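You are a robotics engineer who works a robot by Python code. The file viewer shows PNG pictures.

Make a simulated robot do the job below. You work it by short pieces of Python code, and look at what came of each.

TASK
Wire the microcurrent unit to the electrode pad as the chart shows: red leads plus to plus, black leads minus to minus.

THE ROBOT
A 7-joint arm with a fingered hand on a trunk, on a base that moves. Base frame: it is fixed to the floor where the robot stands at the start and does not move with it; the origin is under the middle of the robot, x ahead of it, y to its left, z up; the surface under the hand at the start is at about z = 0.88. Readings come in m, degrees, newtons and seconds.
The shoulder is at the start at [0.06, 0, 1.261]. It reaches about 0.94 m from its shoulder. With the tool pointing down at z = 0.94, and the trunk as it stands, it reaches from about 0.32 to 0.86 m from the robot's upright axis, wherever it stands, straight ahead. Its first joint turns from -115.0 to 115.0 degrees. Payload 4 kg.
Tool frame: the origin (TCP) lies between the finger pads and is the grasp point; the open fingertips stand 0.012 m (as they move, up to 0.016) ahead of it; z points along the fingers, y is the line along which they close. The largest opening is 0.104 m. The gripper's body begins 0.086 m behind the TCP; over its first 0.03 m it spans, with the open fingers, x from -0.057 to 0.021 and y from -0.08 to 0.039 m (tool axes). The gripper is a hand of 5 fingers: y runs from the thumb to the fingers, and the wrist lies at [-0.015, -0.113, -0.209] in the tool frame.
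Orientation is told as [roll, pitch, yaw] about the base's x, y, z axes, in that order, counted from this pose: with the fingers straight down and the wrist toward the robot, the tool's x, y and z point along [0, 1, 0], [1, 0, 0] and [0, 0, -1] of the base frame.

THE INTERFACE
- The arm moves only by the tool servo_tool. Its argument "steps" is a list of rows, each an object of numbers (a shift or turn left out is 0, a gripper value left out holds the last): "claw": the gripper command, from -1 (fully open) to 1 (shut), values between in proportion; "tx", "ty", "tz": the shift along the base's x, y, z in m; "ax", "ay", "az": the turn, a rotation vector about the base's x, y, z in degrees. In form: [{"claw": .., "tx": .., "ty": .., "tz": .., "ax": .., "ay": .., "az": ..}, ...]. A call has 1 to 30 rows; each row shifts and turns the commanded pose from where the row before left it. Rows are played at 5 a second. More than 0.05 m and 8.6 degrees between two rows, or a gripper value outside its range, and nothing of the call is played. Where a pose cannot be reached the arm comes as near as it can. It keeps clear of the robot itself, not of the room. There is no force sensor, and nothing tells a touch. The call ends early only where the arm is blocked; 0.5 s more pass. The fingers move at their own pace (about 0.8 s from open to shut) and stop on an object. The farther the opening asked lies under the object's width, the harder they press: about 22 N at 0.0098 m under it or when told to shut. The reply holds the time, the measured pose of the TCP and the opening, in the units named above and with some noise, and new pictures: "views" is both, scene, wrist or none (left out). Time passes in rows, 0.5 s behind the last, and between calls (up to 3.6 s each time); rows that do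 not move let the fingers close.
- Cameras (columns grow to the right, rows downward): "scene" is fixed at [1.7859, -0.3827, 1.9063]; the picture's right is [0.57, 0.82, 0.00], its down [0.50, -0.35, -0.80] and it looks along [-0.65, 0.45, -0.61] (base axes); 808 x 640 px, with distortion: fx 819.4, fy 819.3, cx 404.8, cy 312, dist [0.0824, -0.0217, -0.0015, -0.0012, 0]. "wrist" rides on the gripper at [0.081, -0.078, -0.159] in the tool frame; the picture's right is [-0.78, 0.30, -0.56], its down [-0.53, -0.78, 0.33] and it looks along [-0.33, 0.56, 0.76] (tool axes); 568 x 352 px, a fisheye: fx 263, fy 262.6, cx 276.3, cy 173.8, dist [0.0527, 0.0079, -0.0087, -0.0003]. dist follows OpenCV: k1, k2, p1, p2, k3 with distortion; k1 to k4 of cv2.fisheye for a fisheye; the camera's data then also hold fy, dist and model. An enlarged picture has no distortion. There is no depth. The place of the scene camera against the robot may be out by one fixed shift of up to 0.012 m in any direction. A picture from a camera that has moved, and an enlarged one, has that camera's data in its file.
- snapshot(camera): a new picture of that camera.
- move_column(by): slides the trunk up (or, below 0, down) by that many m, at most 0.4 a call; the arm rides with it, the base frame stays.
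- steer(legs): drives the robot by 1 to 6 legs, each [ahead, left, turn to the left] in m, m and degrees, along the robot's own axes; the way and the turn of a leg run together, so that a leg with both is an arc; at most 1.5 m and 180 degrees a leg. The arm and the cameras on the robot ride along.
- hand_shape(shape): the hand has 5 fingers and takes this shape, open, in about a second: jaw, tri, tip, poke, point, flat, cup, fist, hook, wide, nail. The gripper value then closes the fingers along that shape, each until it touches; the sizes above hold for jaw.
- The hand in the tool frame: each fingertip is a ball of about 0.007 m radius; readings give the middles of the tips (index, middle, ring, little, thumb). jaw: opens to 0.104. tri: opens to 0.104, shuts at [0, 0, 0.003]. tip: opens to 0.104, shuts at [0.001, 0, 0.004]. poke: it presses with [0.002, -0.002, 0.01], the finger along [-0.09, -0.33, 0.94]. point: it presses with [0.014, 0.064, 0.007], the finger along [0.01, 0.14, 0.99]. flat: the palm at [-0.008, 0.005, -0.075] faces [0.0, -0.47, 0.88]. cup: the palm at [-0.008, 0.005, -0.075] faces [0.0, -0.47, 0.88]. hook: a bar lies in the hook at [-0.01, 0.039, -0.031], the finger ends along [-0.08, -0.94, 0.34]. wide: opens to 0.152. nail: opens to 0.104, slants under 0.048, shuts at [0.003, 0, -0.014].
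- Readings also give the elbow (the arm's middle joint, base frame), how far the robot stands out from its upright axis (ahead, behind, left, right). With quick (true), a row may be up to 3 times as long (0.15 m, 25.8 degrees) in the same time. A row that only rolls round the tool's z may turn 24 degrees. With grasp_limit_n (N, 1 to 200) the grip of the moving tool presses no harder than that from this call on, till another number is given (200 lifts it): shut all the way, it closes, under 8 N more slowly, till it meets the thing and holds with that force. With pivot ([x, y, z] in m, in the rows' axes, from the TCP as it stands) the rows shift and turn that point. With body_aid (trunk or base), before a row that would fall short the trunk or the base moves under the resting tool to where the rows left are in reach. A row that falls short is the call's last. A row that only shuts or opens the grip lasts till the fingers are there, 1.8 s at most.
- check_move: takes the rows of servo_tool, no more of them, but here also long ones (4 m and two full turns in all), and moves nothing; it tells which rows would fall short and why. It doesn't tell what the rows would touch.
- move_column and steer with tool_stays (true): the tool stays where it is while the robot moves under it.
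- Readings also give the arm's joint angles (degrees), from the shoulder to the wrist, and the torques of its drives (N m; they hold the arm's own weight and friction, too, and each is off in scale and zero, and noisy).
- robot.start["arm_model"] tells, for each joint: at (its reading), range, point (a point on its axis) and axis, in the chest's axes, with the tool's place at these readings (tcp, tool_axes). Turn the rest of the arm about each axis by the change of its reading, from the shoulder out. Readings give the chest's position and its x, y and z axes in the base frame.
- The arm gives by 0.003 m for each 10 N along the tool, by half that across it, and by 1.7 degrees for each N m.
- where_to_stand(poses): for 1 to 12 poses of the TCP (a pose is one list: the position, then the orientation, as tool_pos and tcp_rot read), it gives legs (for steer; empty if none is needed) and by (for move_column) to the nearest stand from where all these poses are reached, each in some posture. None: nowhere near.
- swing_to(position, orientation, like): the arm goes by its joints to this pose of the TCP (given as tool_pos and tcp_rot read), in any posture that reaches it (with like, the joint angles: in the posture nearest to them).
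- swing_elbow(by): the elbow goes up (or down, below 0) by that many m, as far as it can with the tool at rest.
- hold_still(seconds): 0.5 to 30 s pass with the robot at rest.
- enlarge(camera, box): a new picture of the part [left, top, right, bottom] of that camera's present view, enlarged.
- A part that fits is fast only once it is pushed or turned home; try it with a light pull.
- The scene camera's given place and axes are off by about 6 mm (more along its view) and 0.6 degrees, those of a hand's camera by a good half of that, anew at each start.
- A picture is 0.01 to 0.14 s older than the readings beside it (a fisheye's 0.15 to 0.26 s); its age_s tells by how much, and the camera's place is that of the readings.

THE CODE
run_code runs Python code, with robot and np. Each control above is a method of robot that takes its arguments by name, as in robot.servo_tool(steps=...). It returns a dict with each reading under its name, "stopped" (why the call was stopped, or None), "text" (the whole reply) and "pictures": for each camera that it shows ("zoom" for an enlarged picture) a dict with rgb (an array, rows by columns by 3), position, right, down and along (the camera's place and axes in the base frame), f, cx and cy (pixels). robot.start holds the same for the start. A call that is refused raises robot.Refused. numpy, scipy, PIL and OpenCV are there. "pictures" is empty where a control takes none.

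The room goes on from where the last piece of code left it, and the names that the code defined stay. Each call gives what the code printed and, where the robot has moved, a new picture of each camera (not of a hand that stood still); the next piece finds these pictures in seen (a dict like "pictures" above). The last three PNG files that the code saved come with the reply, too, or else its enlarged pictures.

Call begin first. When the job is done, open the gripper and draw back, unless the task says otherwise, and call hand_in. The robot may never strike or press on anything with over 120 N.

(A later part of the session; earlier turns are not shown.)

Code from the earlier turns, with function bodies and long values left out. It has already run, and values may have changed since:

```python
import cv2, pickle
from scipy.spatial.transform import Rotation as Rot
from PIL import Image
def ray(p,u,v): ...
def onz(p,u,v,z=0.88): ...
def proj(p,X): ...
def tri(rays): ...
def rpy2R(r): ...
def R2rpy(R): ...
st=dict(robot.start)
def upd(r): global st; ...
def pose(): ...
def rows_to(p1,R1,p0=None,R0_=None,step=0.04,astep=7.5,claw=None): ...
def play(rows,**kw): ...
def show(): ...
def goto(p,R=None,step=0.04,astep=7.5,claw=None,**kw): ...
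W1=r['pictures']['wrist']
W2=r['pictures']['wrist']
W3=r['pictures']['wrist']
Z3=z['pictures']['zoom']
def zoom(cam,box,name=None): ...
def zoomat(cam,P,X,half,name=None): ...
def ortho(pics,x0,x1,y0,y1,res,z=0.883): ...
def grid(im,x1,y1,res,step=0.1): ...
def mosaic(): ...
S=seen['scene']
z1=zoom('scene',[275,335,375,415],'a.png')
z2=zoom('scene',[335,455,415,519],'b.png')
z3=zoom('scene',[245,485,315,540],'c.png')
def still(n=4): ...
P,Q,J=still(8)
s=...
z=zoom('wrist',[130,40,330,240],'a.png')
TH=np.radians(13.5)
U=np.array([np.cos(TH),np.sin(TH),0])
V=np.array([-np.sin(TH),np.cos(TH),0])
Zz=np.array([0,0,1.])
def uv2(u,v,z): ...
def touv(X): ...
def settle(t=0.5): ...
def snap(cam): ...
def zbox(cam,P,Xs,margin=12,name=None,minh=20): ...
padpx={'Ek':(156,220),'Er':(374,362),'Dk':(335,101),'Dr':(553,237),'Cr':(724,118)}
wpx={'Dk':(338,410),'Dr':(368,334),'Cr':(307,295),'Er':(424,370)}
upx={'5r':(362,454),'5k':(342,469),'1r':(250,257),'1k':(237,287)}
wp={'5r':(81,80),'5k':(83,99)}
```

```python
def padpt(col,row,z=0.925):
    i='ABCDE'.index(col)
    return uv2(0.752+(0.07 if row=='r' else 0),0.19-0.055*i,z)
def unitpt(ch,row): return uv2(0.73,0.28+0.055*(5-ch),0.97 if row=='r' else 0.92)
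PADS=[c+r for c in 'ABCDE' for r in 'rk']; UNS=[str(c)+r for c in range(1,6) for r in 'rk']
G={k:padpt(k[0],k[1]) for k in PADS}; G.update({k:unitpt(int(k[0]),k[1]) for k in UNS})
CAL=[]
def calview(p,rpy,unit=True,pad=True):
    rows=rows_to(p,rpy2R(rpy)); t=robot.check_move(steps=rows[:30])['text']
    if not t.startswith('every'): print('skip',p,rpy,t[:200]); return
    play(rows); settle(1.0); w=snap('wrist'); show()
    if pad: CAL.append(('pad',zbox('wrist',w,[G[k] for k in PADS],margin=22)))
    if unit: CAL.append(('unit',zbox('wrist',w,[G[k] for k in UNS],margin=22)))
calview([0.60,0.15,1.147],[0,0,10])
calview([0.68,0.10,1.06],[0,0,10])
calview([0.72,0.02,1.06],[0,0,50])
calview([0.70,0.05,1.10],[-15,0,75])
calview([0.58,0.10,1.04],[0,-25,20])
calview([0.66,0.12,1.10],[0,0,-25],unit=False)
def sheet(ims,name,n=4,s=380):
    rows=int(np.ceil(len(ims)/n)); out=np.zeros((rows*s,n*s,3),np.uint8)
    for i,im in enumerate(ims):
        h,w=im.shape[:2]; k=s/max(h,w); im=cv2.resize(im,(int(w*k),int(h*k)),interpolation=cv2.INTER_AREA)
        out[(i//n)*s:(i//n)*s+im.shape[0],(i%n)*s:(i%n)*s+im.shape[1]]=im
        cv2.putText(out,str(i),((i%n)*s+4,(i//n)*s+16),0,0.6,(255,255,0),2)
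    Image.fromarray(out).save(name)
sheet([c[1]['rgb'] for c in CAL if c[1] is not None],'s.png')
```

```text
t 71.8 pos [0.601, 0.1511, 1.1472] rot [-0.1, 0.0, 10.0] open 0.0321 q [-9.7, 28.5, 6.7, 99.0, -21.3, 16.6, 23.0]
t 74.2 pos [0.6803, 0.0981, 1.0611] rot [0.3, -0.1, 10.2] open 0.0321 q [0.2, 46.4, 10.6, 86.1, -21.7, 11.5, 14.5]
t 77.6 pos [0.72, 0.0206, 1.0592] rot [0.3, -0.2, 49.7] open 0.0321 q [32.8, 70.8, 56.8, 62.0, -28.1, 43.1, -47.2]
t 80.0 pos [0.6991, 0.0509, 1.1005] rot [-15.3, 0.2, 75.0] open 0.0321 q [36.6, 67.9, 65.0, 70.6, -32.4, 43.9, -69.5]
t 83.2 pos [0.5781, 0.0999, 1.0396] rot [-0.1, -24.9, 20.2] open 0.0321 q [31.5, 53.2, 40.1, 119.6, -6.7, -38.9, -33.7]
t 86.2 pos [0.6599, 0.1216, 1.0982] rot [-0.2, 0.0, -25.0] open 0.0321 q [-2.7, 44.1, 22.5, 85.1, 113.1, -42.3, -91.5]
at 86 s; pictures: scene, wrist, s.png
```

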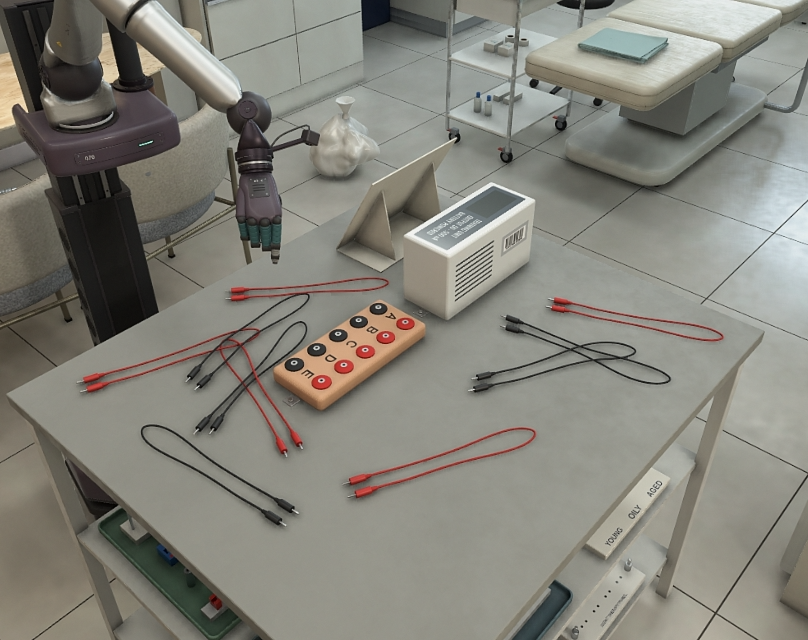

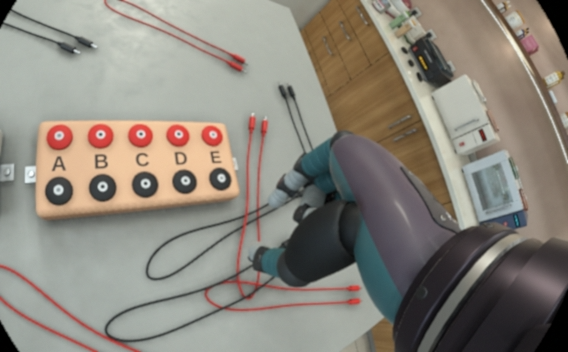

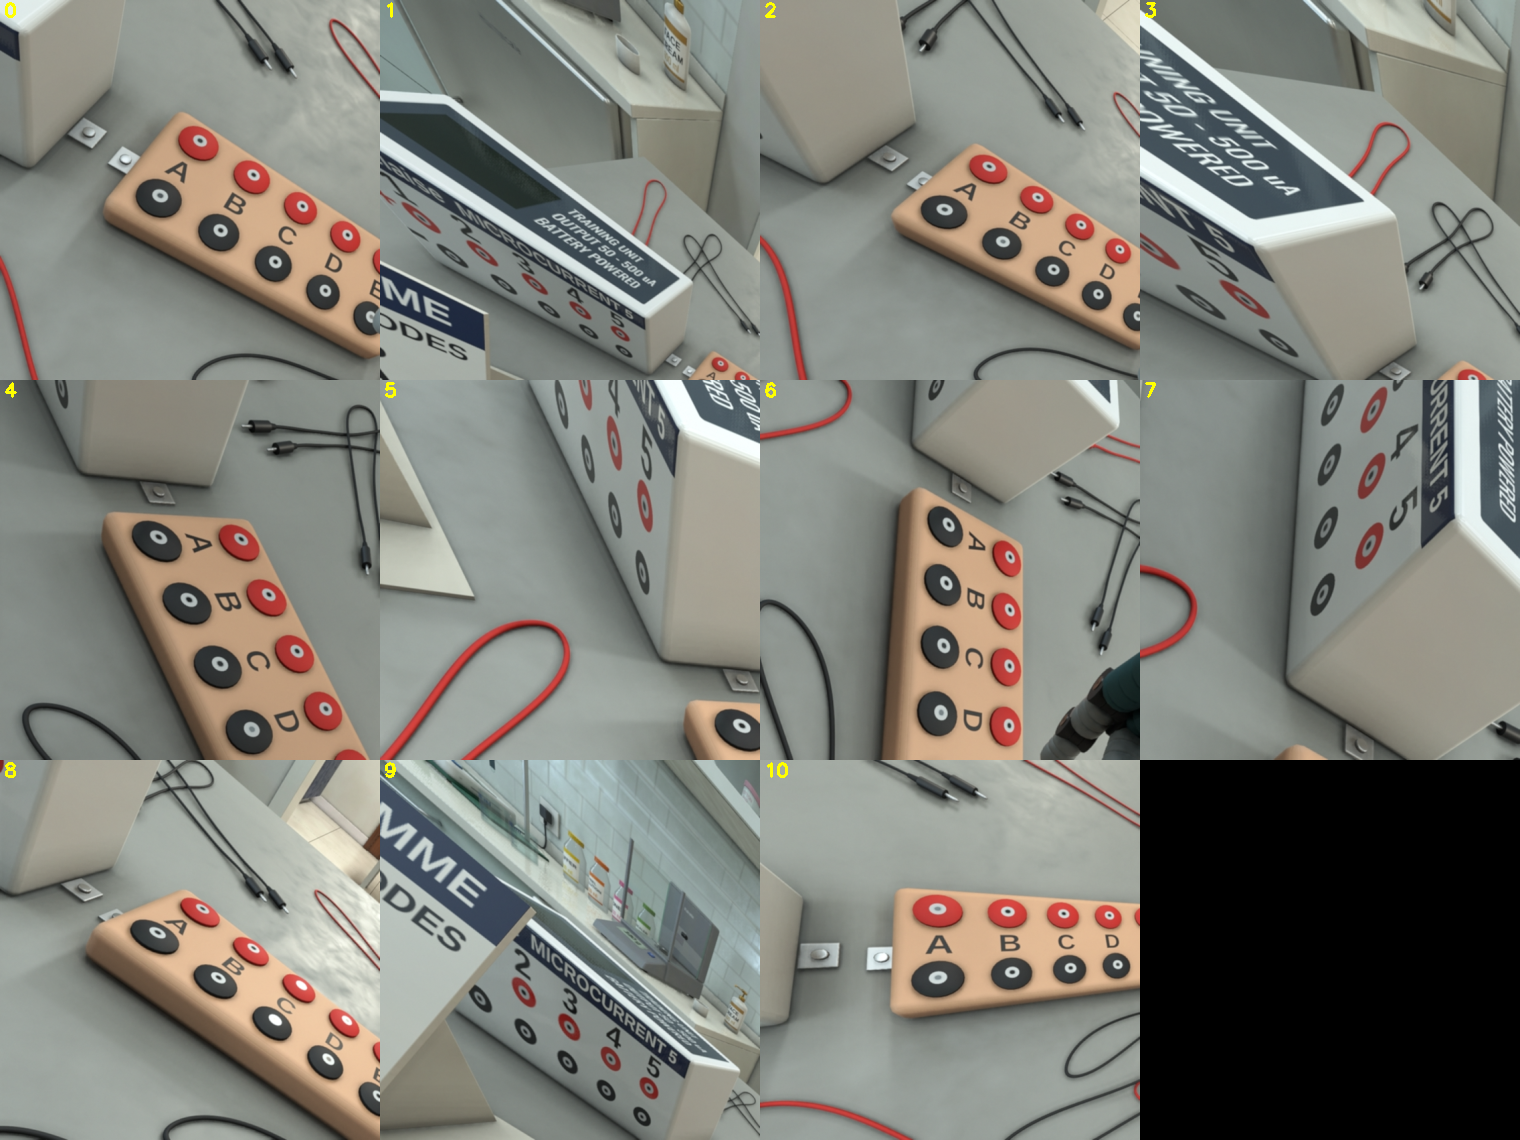

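```python
from scipy.optimize import least_squares
from scipy import ndimage as ndi
def patch(p,X,e1,e2,half=0.016,res=0.0002):
    a=np.arange(-half,half+res/2,res); A,B=np.meshgrid(a,a)
    P=X+A.reshape(-1,1)*e1+B.reshape(-1,1)*e2
    uv=proj(p,P).astype(np.float32).reshape(len(a),len(a),2)
    H,W=p['rgb'].shape[:2]
    ok=(uv[...,0]>0)&(uv[...,0]<W-1)&(uv[...,1]>0)&(uv[...,1]<H-1)
    return cv2.remap(p['rgb'],uv[...,0],uv[...,1],cv2.INTER_CUBIC),ok,a
def ring(p,X,e1,e2,search=0.008,r0=0.0058,dbg=None):
    res=0.0002
    im,ok,a=patch(p,X,e1,e2,half=search+0.011,res=res)
    g=im[...,1].astype(np.float32)
    t=np.arange(-0.0095,0.0095+1e-6,res); A,B=np.meshgrid(t,t); rr=np.hypot(A,B)
    inn=((rr>0.0032)&(rr<r0-0.0004)).astype(np.float32); out=((rr>r0+0.0006)&(rr<0.0093)).astype(np.float32)
    T=inn/inn.sum()-out/out.sum()
    m=cv2.matchTemplate(g,T,cv2.TM_CCORR); iy,ix=np.unravel_index(m.argmax(),m.shape); sc=m.max()
    c=np.array([ix+len(t)//2,iy+len(t)//2],float)
    if not ok[int(c[1])-35:int(c[1])+35,int(c[0])-35:int(c[0])+35].all(): return None
    gs=ndi.gaussian_filter(g,1.0)
    for it in range(3):
        ang=np.linspace(0,2*np.pi,48,endpoint=False); rs=np.arange(0.0042,0.008,0.00005)/res
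        pr=ndi.map_coordinates(gs,[c[1]+np.outer(np.sin(ang),rs),c[0]+np.outer(np.cos(ang),rs)],order=1,mode='nearest')
        d=-np.gradient(pr,axis=1); d=np.clip(d-0.4*d.max(1,keepdims=True),0,None)**2+1e-12
        re=(d*rs).sum(1)/d.sum(1)
        M=np.stack([np.ones_like(ang),np.cos(ang),np.sin(ang),np.cos(2*ang),np.sin(2*ang)],1)
        f=least_squares(lambda x:M@x-re,np.linalg.lstsq(M,re,rcond=None)[0],loss='soft_l1',f_scale=0.5)
        c+=f.x[1:3]
    rms=np.sqrt(np.mean(f.fun**2))*res
    Xn=X+(a[0]+c[0]*res)*e1+(a[0]+c[1]*res)*e2
    if dbg is not None:
        im=im.copy(); cv2.circle(im,(int(c[0]),int(c[1])),int(f.x[0]),(0,255,0),1); dbg.append(im)
    return dict(X=Xn,uv=proj(p,Xn)[0],score=sc,rms=rms,r=f.x[0]*res)
# rough places by hand from the sheet
def sp(i,u,v):
    p=CAL[i][1]; k=568/380; return ray(p,(u-(i%4)*380)*k,(v-(i//4)*380)*k)
for n,obs in {'Ak':[(0,160,195),(4,159,538),(6,948,524),(8,156,933),(10,938,977)],'Dr':[(0,346,235),(4,325,709),(6,1009,724),(8,346,1020),(10,1109,915)],
   '5r':[(1,620,334),(5,646,505),(7,1370,546),(9,649,1088)],'5k':[(1,624,351),(5,642,573),(7,1322,594),(9,641,1117)],'2k':[(1,468,263),(9,525,1031)]}.items():
    X,e=tri([sp(*o) for o in obs]); print(n,X,touv(X),np.array(e))
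```

```text
Ak [0.7122 0.3052 0.9194] [0.7638 0.1306 0.9194] [0.0009 0.0016 0.0005 0.0006 0.0013]
Dr [0.8184 0.1592 0.9204] [ 0.833  -0.0363  0.9204] [0.0012 0.0021 0.0012 0.0011 0.0009]
5r [0.6642 0.43   0.966 ] [0.7463 0.2631 0.966 ] [0.0016 0.0005 0.0004 0.0008]
5k [0.6644 0.4312 0.9187] [0.7467 0.2642 0.9187] [0.0004 0.0009 0.0005 0.0004]
2k [0.6343 0.6191 0.9088] [0.7613 0.454  0.9088] [0.0131 0.0131]
at 86 s; pictures: none, as the robot has not moved
```

```python
for k in PADS: G[k]=uv2(0.7635+(0.07 if k[1]=='r' else 0),0.131-0.0555*'ABCDE'.index(k[0]),0.92)
for k in UNS: G[k]=uv2(0.7465,0.2635+0.055*(5-int(k[0])),0.966 if k[1]=='r' else 0.919)
SC=[zoom('scene',[275,335,395,430]),zoom('scene',[320,280,440,375])]
def detect_all(views,G,search=0.008):
    obs=[];dbg=[]
    for i,(kind,p) in enumerate(views):
        if p is None: continue
        for k in PADS+UNS:
            if k in UNS and p.get('cam')!='wrist': continue
            e1,e2=(U,V) if k in PADS else (V,Zz); n=Zz if k in PADS else -U
            d=p['position']-G[k]; dist=np.linalg.norm(d)
            if d@n/dist<0.2 or (-d@p['along'])<0.05: continue
            if p['f']/dist*(d@n/dist)<500: continue
            db=[]
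            o=ring(p,G[k],e1,e2,search=search if p.get('cam')=='wrist' else 0.02,r0=0.0058 if k in PADS else 0.0052,dbg=db)
            if o and o['score']>30 and o['rms']<0.0003:
                obs.append((i,k,o)); dbg.append(db[0])
    return obs,dbg
VIEWS=CAL+[('pad',s) for s in SC]
obs,dbg=detect_all(VIEWS,G)
for i,k,o in obs: print(i,k,np.round((touv(o['X'])-touv(G[k]))*1000,1),round(float(o['score'])),round(o['rms']*1000,2),round(o['r']*1000,2))
sheet(dbg,'s.png',n=12,s=110)
```

```text
0 Ar [ 1.7 -0.5  0. ] 127 0.02 6.12
0 Ak [0.1 0.  0. ] 143 0.02 6.11
0 Br [ 1.3 -0.6  0. ] 136 0.03 6.14
0 Bk [-0.2  0.   0. ] 145 0.02 6.13
0 Cr [ 1.  -0.7  0. ] 133 0.02 6.15
0 Ck [-0.6 -0.1  0. ] 145 0.02 6.15
0 Dr [ 0.6 -0.9  0. ] 130 0.02 6.18
0 Dk [-1.  -0.2  0. ] 144 0.02 6.17
2 Ar [-0.3 -0.2  0. ] 125 0.02 6.12
2 Ak [-1.5  0.4  0. ] 144 0.02 6.09
2 Br [-0.8  0.1  0. ] 132 0.02 6.15
2 Bk [-2.   0.7  0. ] 149 0.02 6.12
2 Cr [-1.2  0.3  0. ] 130 0.03 6.15
2 Ck [-2.4  1.   0. ] 142 0.03 6.14
2 Dr [-1.7  0.5  0. ] 129 0.03 6.19
2 Dk [-2.9  1.1  0. ] 144 0.02 6.17
4 Ar [ 1.3 -2.3  0. ] 115 0.02 6.14
4 Ak [-0.2 -1.9  0. ] 131 0.02 6.11
4 Br [ 0.8 -2.4  0. ] 123 0.02 6.15
4 Bk [-0.8 -1.9  0. ] 135 0.02 6.11
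4 Cr [ 0.2 -2.4  0. ] 123 0.02 6.13
4 Ck [-1.3 -1.9  0. ] 135 0.02 6.1
4 Dr [-0.3 -2.4  0. ] 121 0.02 6.12
4 Dk [-1.9 -1.9  0. ] 133 0.01 6.1
5 Ak [-0.2 -1.9  0. ] 156 0.02 6.11
6 Ar [ 2.1 -0.8  0. ] 125 0.03 6.17
6 Ak [ 0.7 -0.4  0. ] 144 0.02 6.16
6 Br [ 1.7 -0.9  0. ] 133 0.02 6.16
6 Bk [ 0.3 -0.4  0. ] 147 0.02 6.13
6 Cr [ 1.3 -0.9  0. ] 131 0.03 6.15
6 Ck [-0.2 -0.4  0. ] 146 0.02 6.12
6 Dr [ 0.9 -0.9  0. ] 134 0.02 6.13
6 Dk [-0.6 -0.4  0. ] 147 0.02 6.11
7 3r [ 0.  -8.4  0.1] 64 0.05 6.01
7 3k [ 0.  -8.6  1.9] 65 0.04 5.98
7 4r [ 0.  -3.9 -0.4] 65 0.04 6.06
7 4k [-0.  -4.1  1.3] 64 0.04 6.03
7 5r [ 0.   0.4 -0.9] 69 0.03 6.09
7 5k [0.  0.2 0.6] 67 0.03 6.05
8 Ar [ 4.2 -1.1  0. ] 123 0.03 6.21
8 Ak [ 2.2 -0.5  0. ] 145 0.03 6.17
8 Br [ 3.8 -1.4  0. ] 139 0.04 6.23
8 Bk [ 1.8 -0.7  0. ] 155 0.02 6.19
8 Cr [ 3.4 -1.7  0. ] 151 0.05 6.28
8 Ck [ 1.3 -1.   0. ] 170 0.03 6.22
8 Dr [ 3. -2.  0.] 151 0.04 6.26
8 Dk [ 0.9 -1.3  0. ] 168 0.02 6.22
9 5r [ 0.  -0.6  0.3] 69 0.03 6.18
10 Ar [-0.2 -0.9  0. ] 140 0.02 6.08
10 Ak [-1.5 -0.3  0. ] 157 0.02 6.08
10 Br [-0.6 -0.8  0. ] 143 0.03 6.12
10 Bk [-1.9 -0.2  0. ] 156 0.02 6.12
10 Cr [-1.  -0.7  0. ] 140 0.02 6.16
10 Ck [-2.3 -0.1  0. ] 155 0.02 6.17
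10 Dr [-1.4 -0.7  0. ] 137 0.03 6.19
10 Dk [-2.7 -0.1  0. ] 154 0.03 6.22
11 Er [-24.3  17.9   0. ] 37 0.02 6.01
at 86 s; pictures: s.png
```

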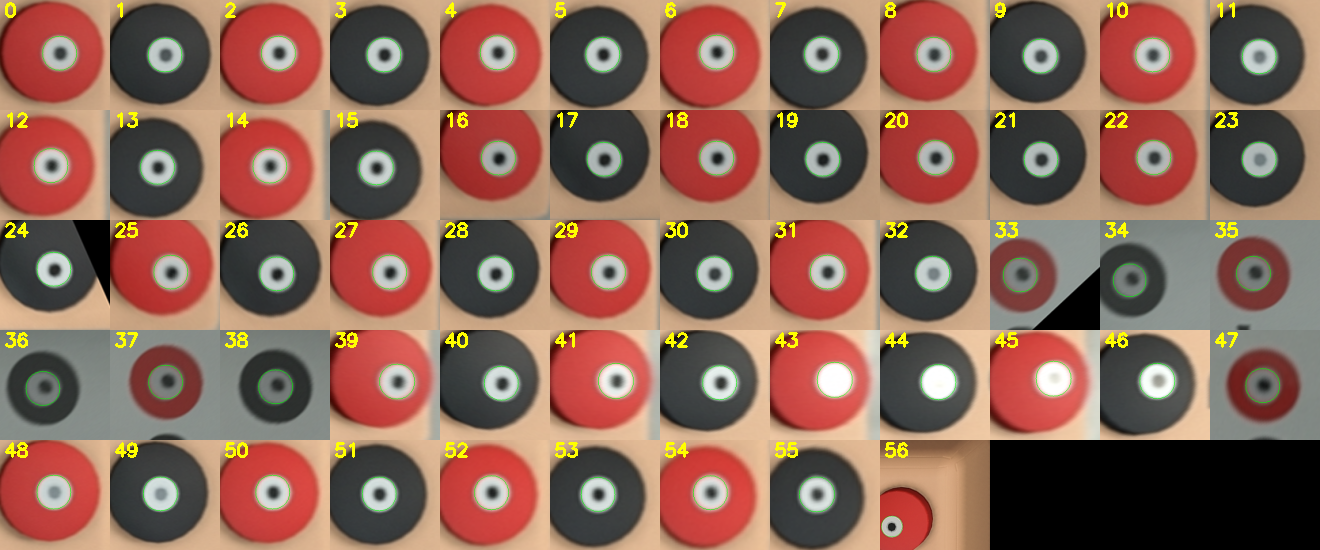

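```python
CW=np.zeros(6); CS=np.zeros(6)
def corr(p,c=None):
    if c is None: c=CW if p.get('cam')=='wrist' else CS
    R=np.stack([p['right'],p['down'],p['along']],1)
    u_,s_,vt=np.linalg.svd(R); R=u_@vt
    R2=R@Rot.from_rotvec(c[:3]).as_matrix()
    q=dict(p); q['right'],q['down'],q['along']=R2.T; q['position']=p['position']+R@c[3:]
    return q
for s in SC: s['cam']='scene'
for k in UNS: G[k]=uv2(0.7465,0.2635+0.051*(5-int(k[0])),0.966 if k[1]=='r' else 0.919)
Rs=np.stack([S['right'],S['down'],S['along']],1)
CS[3:]=Rs.T@uv2(0.024,-0.018,0)
def detect_all(views,G,search=0.008):
    obs=[];dbg=[]
    for i,(kind,p) in enumerate(views):
        if p is None: continue
        p=corr(p)
        for k in PADS+UNS:
            if k in UNS and p.get('cam')!='wrist': continue
            e1,e2=(U,V) if k in PADS else (V,Zz); n=Zz if k in PADS else -U
            d=p['position']-G[k]; dist=np.linalg.norm(d)
            if d@n/dist<0.2 or (-d@p['along'])<0.05: continue
            if p['f']/dist*(d@n/dist)<250: continue
            db=[]
            o=ring(p,G[k],e1,e2,search=search,r0=0.006,dbg=db)
            if o and o['score']>30 and o['rms']<0.00012 and 0.0056<o['r']<0.0066:
                obs.append((i,k,o)); dbg.append(db[0])
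    return obs,dbg
obs,dbg=detect_all(VIEWS,G)
print([(i,k) for i,k,o in obs])
def bundle(views,obs,G,verbose=True):
    keys=sorted({k for i,k,o in obs})
    def res(x):
        cw,cs=x[:6],x[6:12]; P=dict(zip(keys,x[12:].reshape(-1,3))); out=[]
        cams={i:corr(views[i][1],cw if views[i][1]['cam']=='wrist' else cs) for i in {o[0] for o in obs}}
        for i,k,o in obs:
            p=cams[i]; dist=np.linalg.norm(P[k]-p['position'])
            out+=list((proj(p,P[k])[0]-o['uv'])*dist/p['f']/0.0003)
        out+=list(cw[:3]/np.radians(0.4))+list(cw[3:]/0.004)+list(cs[:3]/np.radians(0.6))+list(cs[3:]/0.01)
        for k in keys: out+=list((P[k]-G[k])/0.01)
        return np.array(out)
    x0=np.concatenate([CW,CS]+[G[k] for k in keys])
    f=least_squares(res,x0,loss='soft_l1',x_scale=0.001)
    e=f.fun[:2*len(obs)].reshape(-1,2)*0.3
    if verbose:
        for i in sorted({o[0] for o in obs}):
            m=np.array([o[0]==i for o in obs]); print('view',i,m.sum(),'mean mm',e[m].mean(0).round(2),'rms',np.sqrt((e[m]**2).mean()).round(2))
    return f.x[:6],f.x[6:12],dict(zip(keys,f.x[12:].reshape(-1,3)))
cw,cs,P=bundle(VIEWS,obs,G)
print(np.degrees(cw[:3]),cw[3:],np.degrees(cs[:3]),cs[3:])
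for k in P: print(k,touv(P[k]))
```

```text
[(0, 'Ar'), (0, 'Ak'), (0, 'Br'), (0, 'Bk'), (0, 'Cr'), (0, 'Ck'), (0, 'Dr'), (0, 'Dk'), (1, 'Ar'), (1, '3r'), (1, '4r'), (1, '5r'), (1, '5k'), (2, 'Ar'), (2, 'Ak'), (2, 'Br'), (2, 'Bk'), (2, 'Cr'), (2, 'Ck'), (2, 'Dr'), (2, 'Dk'), (3, '5r'), (3, '5k'), (4, 'Ar'), (4, 'Ak'), (4, 'Br'), (4, 'Bk'), (4, 'Cr'), (4, 'Ck'), (4, 'Dr'), (4, 'Dk'), (5, 'Ak'), (5, '3k'), (5, '4r'), (5, '4k'), (5, '5r'), (5, '5k'), (6, 'Ar'), (6, 'Ak'), (6, 'Br'), (6, 'Bk'), (6, 'Cr'), (6, 'Ck'), (6, 'Dr'), (6, 'Dk'), (7, '2k'), (7, '3r'), (7, '3k'), (7, '4r'), (7, '4k'), (7, '5r'), (7, '5k'), (8, 'Ar'), (8, 'Ak'), (8, 'Br'), (8, 'Bk'), (8, 'Cr'), (8, 'Ck'), (8, 'Dr'), (8, 'Dk'), (9, '1k'), (9, '2r'), (9, '2k'), (9, '3r'), (9, '3k'), (9, '4r'), (9, '4k'), (9, '5r'), (9, '5k'), (10, 'Ar'), (10, 'Ak'), (10, 'Br'), (10, 'Bk'), (10, 'Cr'), (10, 'Ck'), (10, 'Dr'), (10, 'Dk'), (11, 'Cr'), (11, 'Dr'), (11, 'Dk'), (11, 'Er'), (11, 'Ek'), (12, 'Ar'), (12, 'Ak'), (12, 'Br'), (12, 'Bk'), (12, 'Cr'), (12, 'Ck'), (12, 'Dr')]
view 0 8 mean mm [-0.24  0.68] rms 0.52
view 1 5 mean mm [-0.04  0.38] rms 0.37
view 2 8 mean mm [ 1.71 -0.13] rms 1.22
view 3 2 mean mm [ 3.82 -0.2 ] rms 2.71
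view 4 8 mean mm [-0.59 -0.96] rms 0.81
view 5 6 mean mm [-0.33 -0.29] rms 0.34
view 6 8 mean mm [0.49 0.17] rms 0.41
view 7 7 mean mm [1.11 0.01] rms 0.84
view 8 8 mean mm [-1.36  0.17] rms 0.97
view 9 9 mean mm [-0.24  0.2 ] rms 0.38
view 10 8 mean mm [ 0.17 -0.52] rms 0.44
view 11 5 mean mm [-0.02  0.01] rms 0.02
view 12 7 mean mm [ 0.01 -0.  ] rms 0.04
[ 0.0958 -0.2601  0.3142] [ 0.0034 -0.0004 -0.0049] [-0.4451  0.4044  0.3289] [-0.0046  0.006  -0.022 ]
1k [0.7458 0.4715 0.9272]
2k [0.7466 0.4214 0.9257]
2r [0.7455 0.4199 0.9723]
3k [0.7475 0.371  0.9246]
3r [0.7471 0.3704 0.9707]
4k [0.7468 0.3186 0.9245]
4r [0.747  0.3187 0.9702]
5k [0.7462 0.2669 0.9239]
5r [0.7462 0.2668 0.9697]
Ak [0.764  0.1329 0.9228]
Ar [0.836  0.1323 0.9231]
Bk [0.7632 0.077  0.9226]
Br [0.8352 0.0762 0.9229]
Ck [0.7625 0.0209 0.9225]
Cr [0.8346 0.0202 0.9227]
Dk [ 0.7619 -0.0351  0.9223]
Dr [ 0.8339 -0.0359  0.9225]
Ek [ 0.7611 -0.0911  0.9221]
Er [ 0.8322 -0.091   0.9211]
at 86 s; pictures: none, as the robot has not moved
```

```python
CW[:]=cw; CS[:]=cs; G.update(P)
G['1r']=G['1k']+0.046*Zz
def toolview(name,plane,ext=(-0.16,0.16,-0.28,0.04),res=0.0004,off=0):
    p,R=pose(); s=snap('scene'); s['cam']='scene'
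    e1=R[:,0] if plane=='x' else R[:,1]; e2=R[:,2]
    cs_=[p+a*e1+b*e2 for a in ext[:2] for b in ext[2:]]
    z=corr(zbox('scene',corr(s),cs_,margin=2))
    a=np.arange(ext[0],ext[1],res); b=np.arange(ext[2],ext[3],res); A,B=np.meshgrid(a,b)
    uv=proj(z,p+A.reshape(-1,1)*e1+B.reshape(-1,1)*e2).astype(np.float32).reshape(len(b),len(a),2)
    im=cv2.remap(z['rgb'],uv[...,0],uv[...,1],cv2.INTER_CUBIC)
    im=np.clip(255*(im/255.)**0.7,0,255).astype(np.uint8)
    for t in np.arange(-0.3,0.3,0.02):
        u=int(round((t-ext[0])/res)); v=int(round((t-ext[2])/res)); col=(255,0,0) if abs(t)<1e-6 else (0,140,255)
        if 0<=u<len(a): cv2.line(im,(u,0),(u,len(b)),col,1); cv2.putText(im,'%d'%round(t*1000),(u+1,12),0,0.4,(0,0,160),1)
        if 0<=v<len(b): cv2.line(im,(0,v),(len(a),v),col,1); cv2.putText(im,'%d'%round(t*1000),(1,v-2),0,0.4,(0,0,160),1)
    Image.fromarray(im).save(name)
p=np.array([0.66,0.05,1.15]); d=p-corr(SC[0])['position']; d/=np.linalg.norm(d)
zt=-Zz-(-Zz@d)*d; zt/=np.linalg.norm(zt)
Ra=np.stack([np.cross(-d,zt),-d,zt],1); Rb=np.stack([d,np.cross(zt,d),zt],1); Rc=np.stack([-d,np.cross(zt,-d),zt],1)
print(R2rpy(Ra),R2rpy(Rb),R2rpy(Rc))
goto(p,Ra,claw=0.73); settle(1); show(); print(st['fingertips']); toolview('a.png','x')
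print(robot.check_move(steps=rows_to(p,Rc))['text'])
print(robot.check_move(steps=rows_to(p,Rb))['text'])
```

```text
[  0.     -31.9663 -21.4651] [-31.9663   0.      68.5349] [  31.9663    0.     -111.4651]
t 88.6 pos [0.6606, 0.0488, 1.1515] rot [0.1, -32.1, -21.4] open 0.0137 q [-11.1, 35.4, 5.2, 107.4, 55.3, -44.5, -34.1]
t 89.6 pos [0.6608, 0.0488, 1.1515] rot [0.1, -32.1, -21.4] open 0.0137 q [-11.1, 35.4, 5.2, 107.4, 55.3, -44.4, -34.2]
[[0.0006, 0.0128, 0.0043], [-0.0089, -0.0037, -0.0467], [-0.0251, -0.0075, -0.0548], [-0.0361, -0.0082, -0.0629], [-0.0003, -0.0149, 0.0028]]
every row is in reach
fingertips at the last pose, as now bent (base frame): [[0.657, 0.037, 1.148], [0.63, 0.066, 1.186], [0.615, 0.075, 1.184], [0.603, 0.081, 1.184], [0.666, 0.063, 1.148]]
every row is in reach
fingertips at the last pose, as now bent (base frame): [[0.665, 0.062, 1.147], [0.642, 0.053, 1.195], [0.65, 0.046, 1.21], [0.654, 0.043, 1.222], [0.655, 0.035, 1.148]]
at 90 s; pictures: scene, wrist, a.png
```

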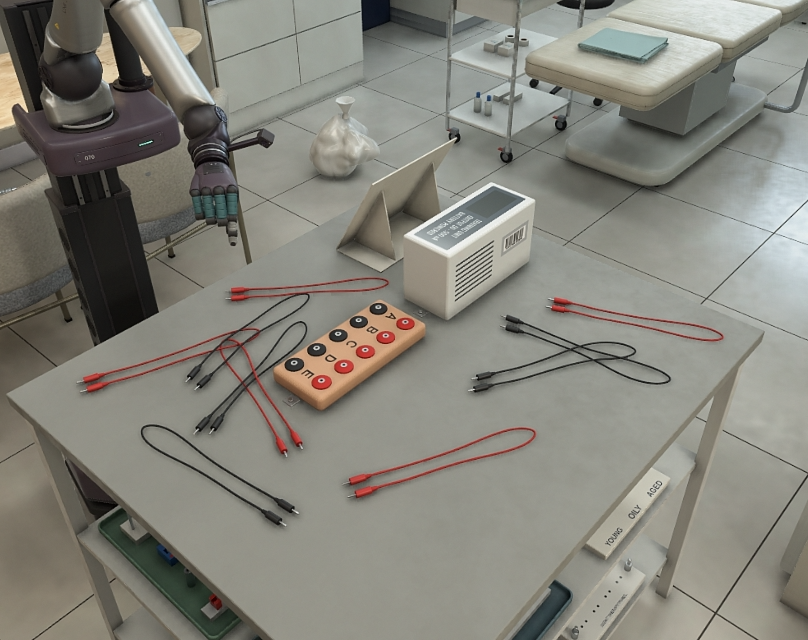

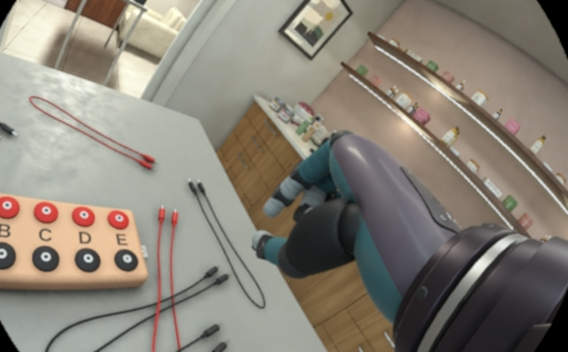

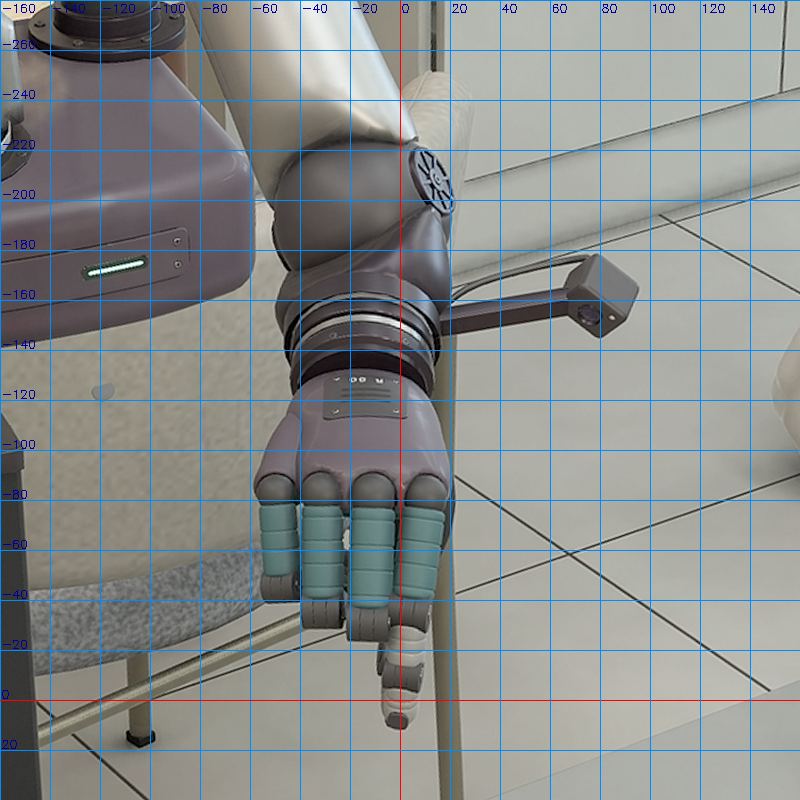

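```python
goto(p,Rb); settle(1); show(); toolview('a.png','y',ext=(-0.2,0.12,-0.28,0.04))
s=snap('scene'); s['cam']='scene'
pp,R=pose()
zbox('scene',corr(s),[pp-0.03*R[:,2]],margin=35,name='b.png')
w=snap('wrist'); w['cam']='wrist'
zbox('wrist',corr(w),[pp],margin=50,name='c.png');
```

```text
t 93.2 pos [0.6597, 0.0498, 1.1509] rot [-31.9, 0.1, 68.4] open 0.0137 q [44.3, 51.3, 63.1, 95.3, -47.6, 18.5, -48.8]
t 94.2 pos [0.6592, 0.05, 1.1503] rot [-31.9, 0.1, 68.4] open 0.0137 q [44.3, 51.1, 63.1, 95.5, -47.5, 18.3, -48.6]
at 94 s; pictures: scene, wrist, a.png, b.png, c.png
```

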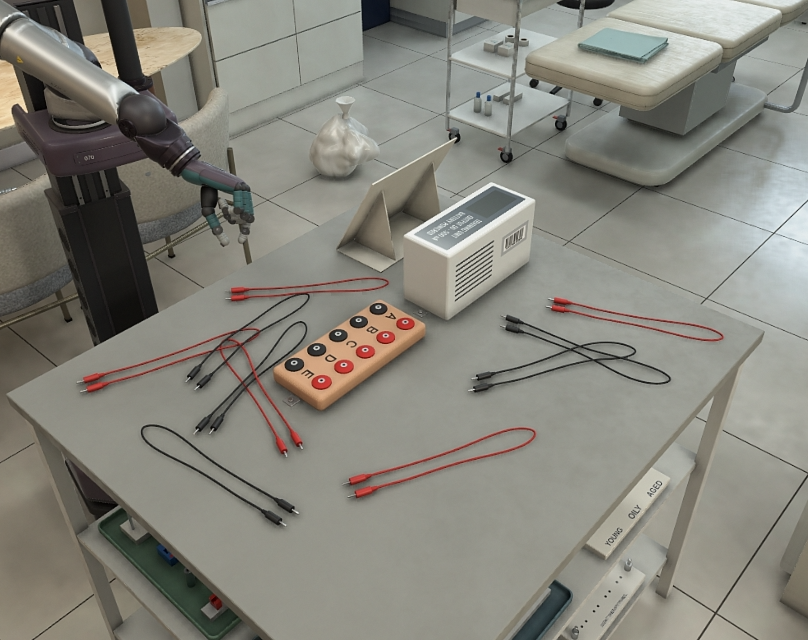

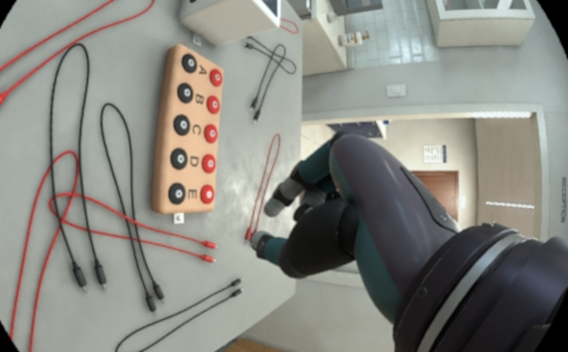

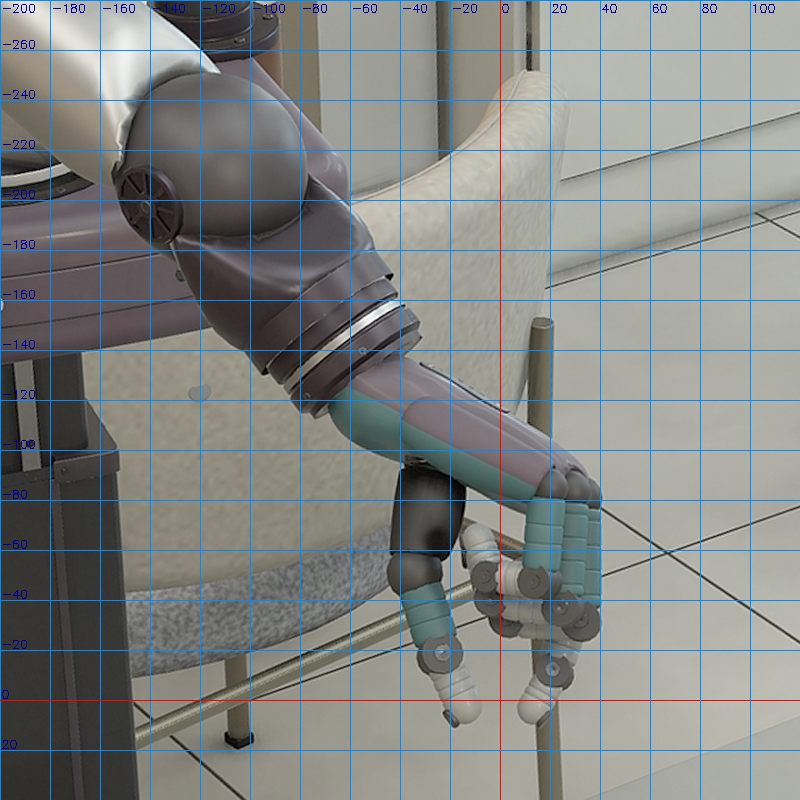

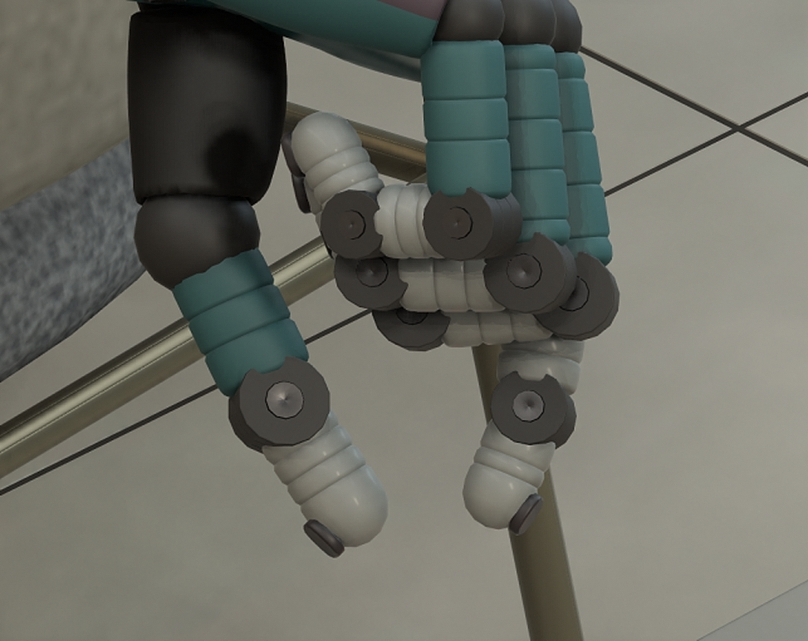

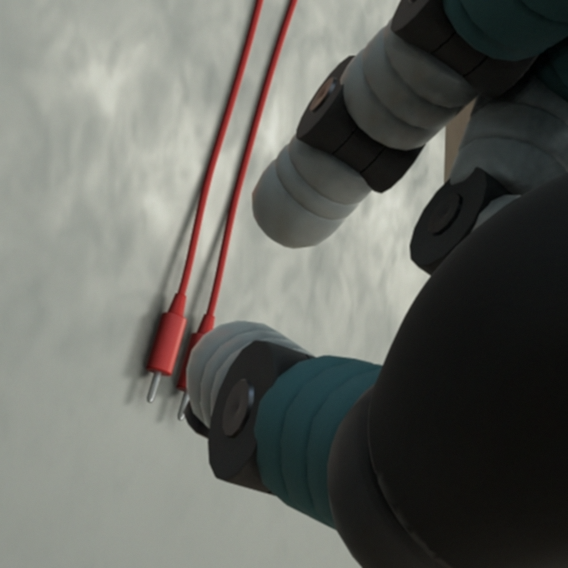

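```python
zc=zoom('scene',[320,130,560,330]); zc['cam']='scene'; zc=corr(zc)
Z3['cam']='wrist'; z3c=corr(Z3)
for w_ in (W1,W2,W3): w_['cam']='wrist'
print('chart top right',[touv(x) if i==0 else x for i,x in enumerate(tri([ray(zc,187,173),ray(z3c,305,453)]))])
print('chart top left',[touv(x) if i==0 else x for i,x in enumerate(tri([ray(zc,457,24),ray(z3c,46,20)]))])
print('chart base back right',[touv(x) if i==0 else x for i,x in enumerate(tri([ray(zc,214,453),ray(z3c,239,528)]))])
print('chart base front right',[touv(x) if i==0 else x for i,x in enumerate(tri([ray(zc,70,381),ray(corr(W3),105,240),ray(corr(W1),244/2,302/2)]))])
print('unit top front left',[touv(x) if i==0 else x for i,x in enumerate(tri([ray(zc,569,168),ray(z3c,252,159)]))])
print('unit top back left',[touv(x) if i==0 else x for i,x in enumerate(tri([ray(zc,708,222),ray(z3c,360,164)]))])
print('unit top front right',[touv(x) if i==0 else x for i,x in enumerate(tri([ray(zc,290,337),ray(z3c,425,468)]))])
print('screw',[touv(x) if i==0 else x for i,x in enumerate(tri([ray(zc,341,579),ray(z3c,392,500)]))])
S['cam']='scene'; Sc=corr(S)
for n,px in dict(NR=(8,395),FL=(763,333)).items(): print(n,touv(onz(Sc,*px,0.88)))
print('NL',touv(onz(corr(W2),64,65,0.88)))
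```

```text
chart top right [array([0.6306, 0.2655, 1.0941]), [np.float64(1.3682469361518629e-05), np.float64(1.3682469361516154e-05)]]
chart top left [array([0.6274, 0.5461, 1.0946]), [np.float64(0.0008911383485234556), np.float64(0.0008911383485232756)]]
chart base back right [array([0.6468, 0.2669, 0.884 ]), [np.float64(0.0003943325622381186), np.float64(0.00039433256223797764)]]
chart base front right [array([0.5118, 0.2675, 0.885 ]), [np.float64(0.0025320971313760876), np.float64(0.0009975951708492332), np.float64(0.0015818872943386248)]]
unit top front left [array([0.7525, 0.5139, 1.0396]), [np.float64(0.0006871643918585752), np.float64(0.000687164391858608)]]
unit top back left [array([0.8663, 0.5121, 1.041 ]), [np.float64(6.383315461183886e-05), np.float64(6.38331546117301e-05)]]
unit top front right [array([0.7482, 0.2279, 1.0373]), [np.float64(0.0019175804367361114), np.float64(0.001917580436736045)]]
screw [array([0.805 , 0.2163, 0.8862]), [np.float64(0.0010637038998286485), np.float64(0.0010637038998289924)]]
NR [ 0.4036 -0.4546  0.88  ]
FL [1.3543 0.6101 0.88  ]
NL [0.4099 0.6133 0.88  ]
at 94 s; pictures: 119_zoom.png
```

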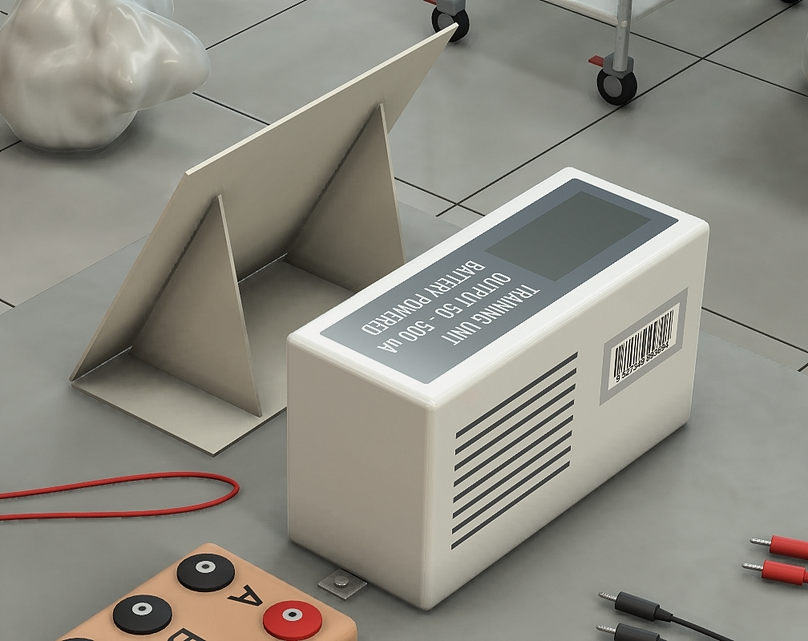

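```python
def Rt(x,z):
    x=np.array(x,float); z=np.array(z,float)
    x=uv2(*x); z=uv2(*z); z/=np.linalg.norm(z); x=x-(x@z)*z; x/=np.linalg.norm(x)
    return np.stack([x,np.cross(z,x),z],1)
def base():
    b=st['robot x, y, heading']; q=touv(np.array([b[0],b[1],0.])); return q[0],q[1],b[2]-13.5
def drive(u,v,h=0,**kw):
    b=st['robot x, y, heading']; t=uv2(u,v,0)[:2]-np.array(b[:2]); a=np.radians(b[2])
    dh=(h+13.5-b[2]+180)%360-180
    legs=[]
    lx,ly=t@[np.cos(a),np.sin(a)],t@[-np.sin(a),np.cos(a)]
    if np.hypot(lx,ly)>0.003: legs.append([float(lx),float(ly),0.])
    if abs(dh)>1.0: legs.append([0.,0.,float(dh)])
    if not legs: return
    r=upd(robot.steer(legs=legs,**kw)); print('base',np.round(base(),3),'out',st['stands out']); return r
goto(uv2(0.50,-0.05,1.25),rpy2R([0,0,13.5]))
r=drive(0.0,0.0,0)
r=drive(0.06,0.15,0); print(r['text'])
settle(1)
w=snap('wrist'); w['cam']='wrist'
z=zbox('wrist',corr(w),[G[k] for k in PADS],margin=15,name='a.png')
obs2,dbg=detect_all([('pad',z)],G)
for i,k,o in obs2: print(k,np.round((touv(o['X'])-touv(G[k]))*1000,1))
```

```text
t 96.6 pos [0.4987, 0.0687, 1.2498] rot [0.0, 0.1, 13.4] open 0.0137 q [60.1, 6.6, 68.6, 112.9, -4.0, 27.9, -4.2]
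base [ 0.002  0.001 -0.1  ] out [0.545, 0.276, 0.276, 0.276]
base [ 0.055  0.15  -0.2  ] out [0.545, 0.276, 0.276, 0.276]
time: 99.8
tool_pos: [0.4904, 0.3413, 1.2505]
tcp_rot: [0.0, 0.0, 26.9]
opening: 0.0137
shape: tip
fingertips: [[0.0006, 0.0128, 0.0043], [-0.0089, -0.0037, -0.0467], [-0.0251, -0.0075, -0.0548], [-0.0361, -0.0082, -0.0629], [-0.0003, -0.0149, 0.0028]]
joint angles: [60.1, 6.6, 68.6, 112.9, -3.9, 27.9, -4.4]
joint torques: [-0.1, -5.21, 0.7, -5.87, -0.01, -1.09, 0.02]
elbow: [0.1036, 0.1452, 1.6088]
trunk travel left (down, up): [-0.841, 0.149]
robot x, y, heading: [0.0188, 0.1592, 13.3]
stands out: [0.545, 0.276, 0.276, 0.276]
chest position: [0.0226, 0.1601, 1.2617]
chest axes: [[0.973, 0.2309, -0.001], [-0.2309, 0.973, -0.001], [0.0007, 0.0012, 1.0]]
Bk [-0.7  0.2  0. ]
at 101 s; pictures: scene, wrist, a.png
```

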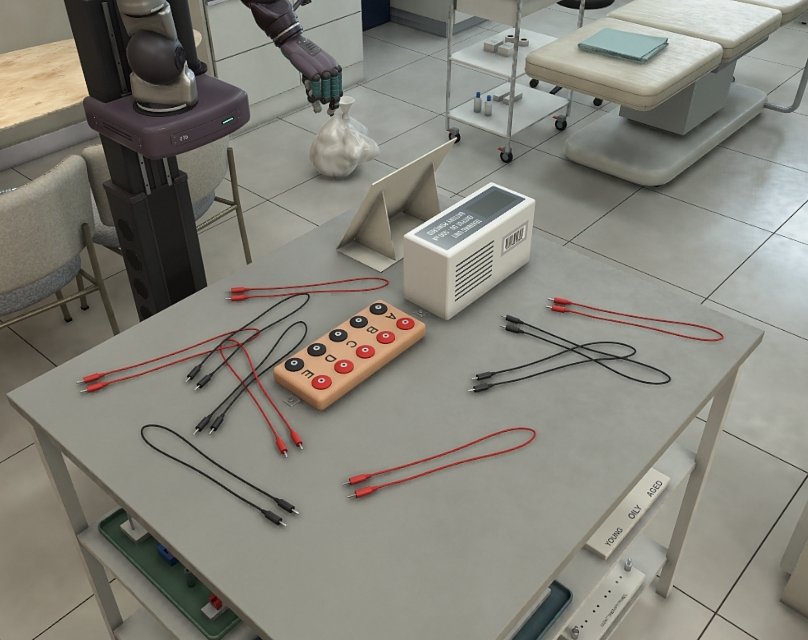

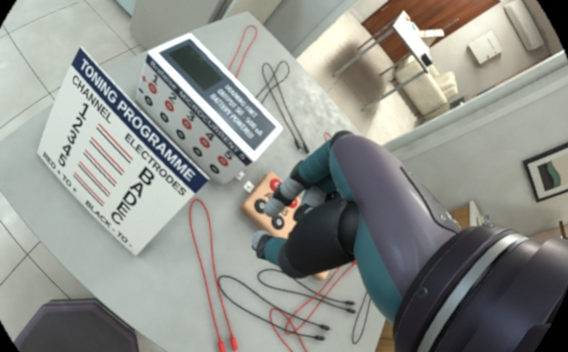

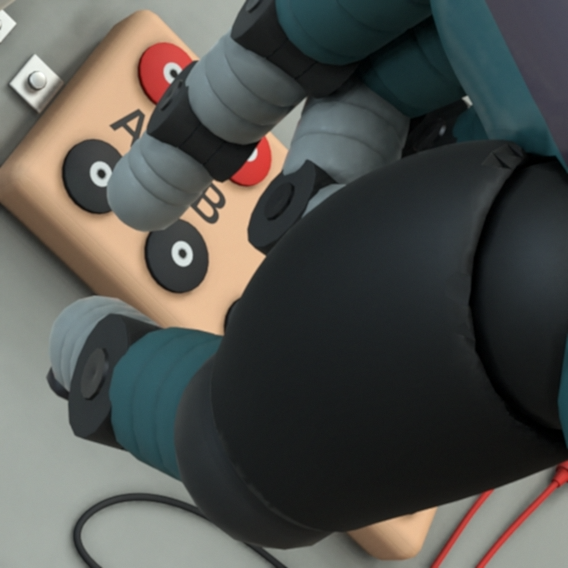

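```python
drive(0.055,0.33,0)
r=upd(robot.hand_shape(shape='tri'))
play([{'claw':0.2},{}])
pl=np.array([-0.487,0,-0.873])   # down along the plate
Rch=Rt([0,1,0],pl); print(R2rpy(Rch))
top=np.array([0.629,0.406,1.094])
pa=uv2(*(top-0.045*pl))
print(robot.check_move(steps=rows_to(pa+0.04*Zz,Rch))['text'][:100])
goto(pa+0.04*Zz,Rch); goto(pa,Rch,step=0.02); settle(); show()
def look(X,ms=40,mw=60,sn='a.png',wn='b.png'):
    out={}
    if sn:
        s=snap('scene'); s['cam']='scene'; out['s']=corr(zbox('scene',corr(s),np.atleast_2d(X),margin=ms,name=sn))
    if wn:
        w=snap('wrist'); w['cam']='wrist'; out['w']=corr(zbox('wrist',corr(w),np.atleast_2d(X),margin=mw,name=wn))
    return out
L=look(uv2(*top),70,90)
```

```text
base [0.058 0.328 0.   ] out [0.545, 0.276, 0.276, 0.276]
[ 0.     29.1548 13.5   ]
every row is in reach
fingertips at the last pose, as now bent (base frame): [[0.559, 0.56, 1.155], 
t 107.8 pos [0.5384, 0.5442, 1.1717] rot [0.0, 29.5, 13.2] open 0.0395 q [18.4, 43.9, 42.3, 73.9, -32.6, 66.0, 25.4]
t 108.8 pos [0.5394, 0.5492, 1.1343] rot [-0.1, 28.8, 13.9] open 0.0395 q [17.2, 46.2, 40.4, 76.4, -34.3, 60.7, 26.8]
t 109.3 pos [0.5399, 0.5493, 1.1345] rot [0.1, 28.6, 13.8] open 0.0395 q [17.2, 46.2, 40.4, 76.3, -34.3, 60.7, 26.7]
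at 109 s; pictures: scene, wrist, a.png, b.png
```

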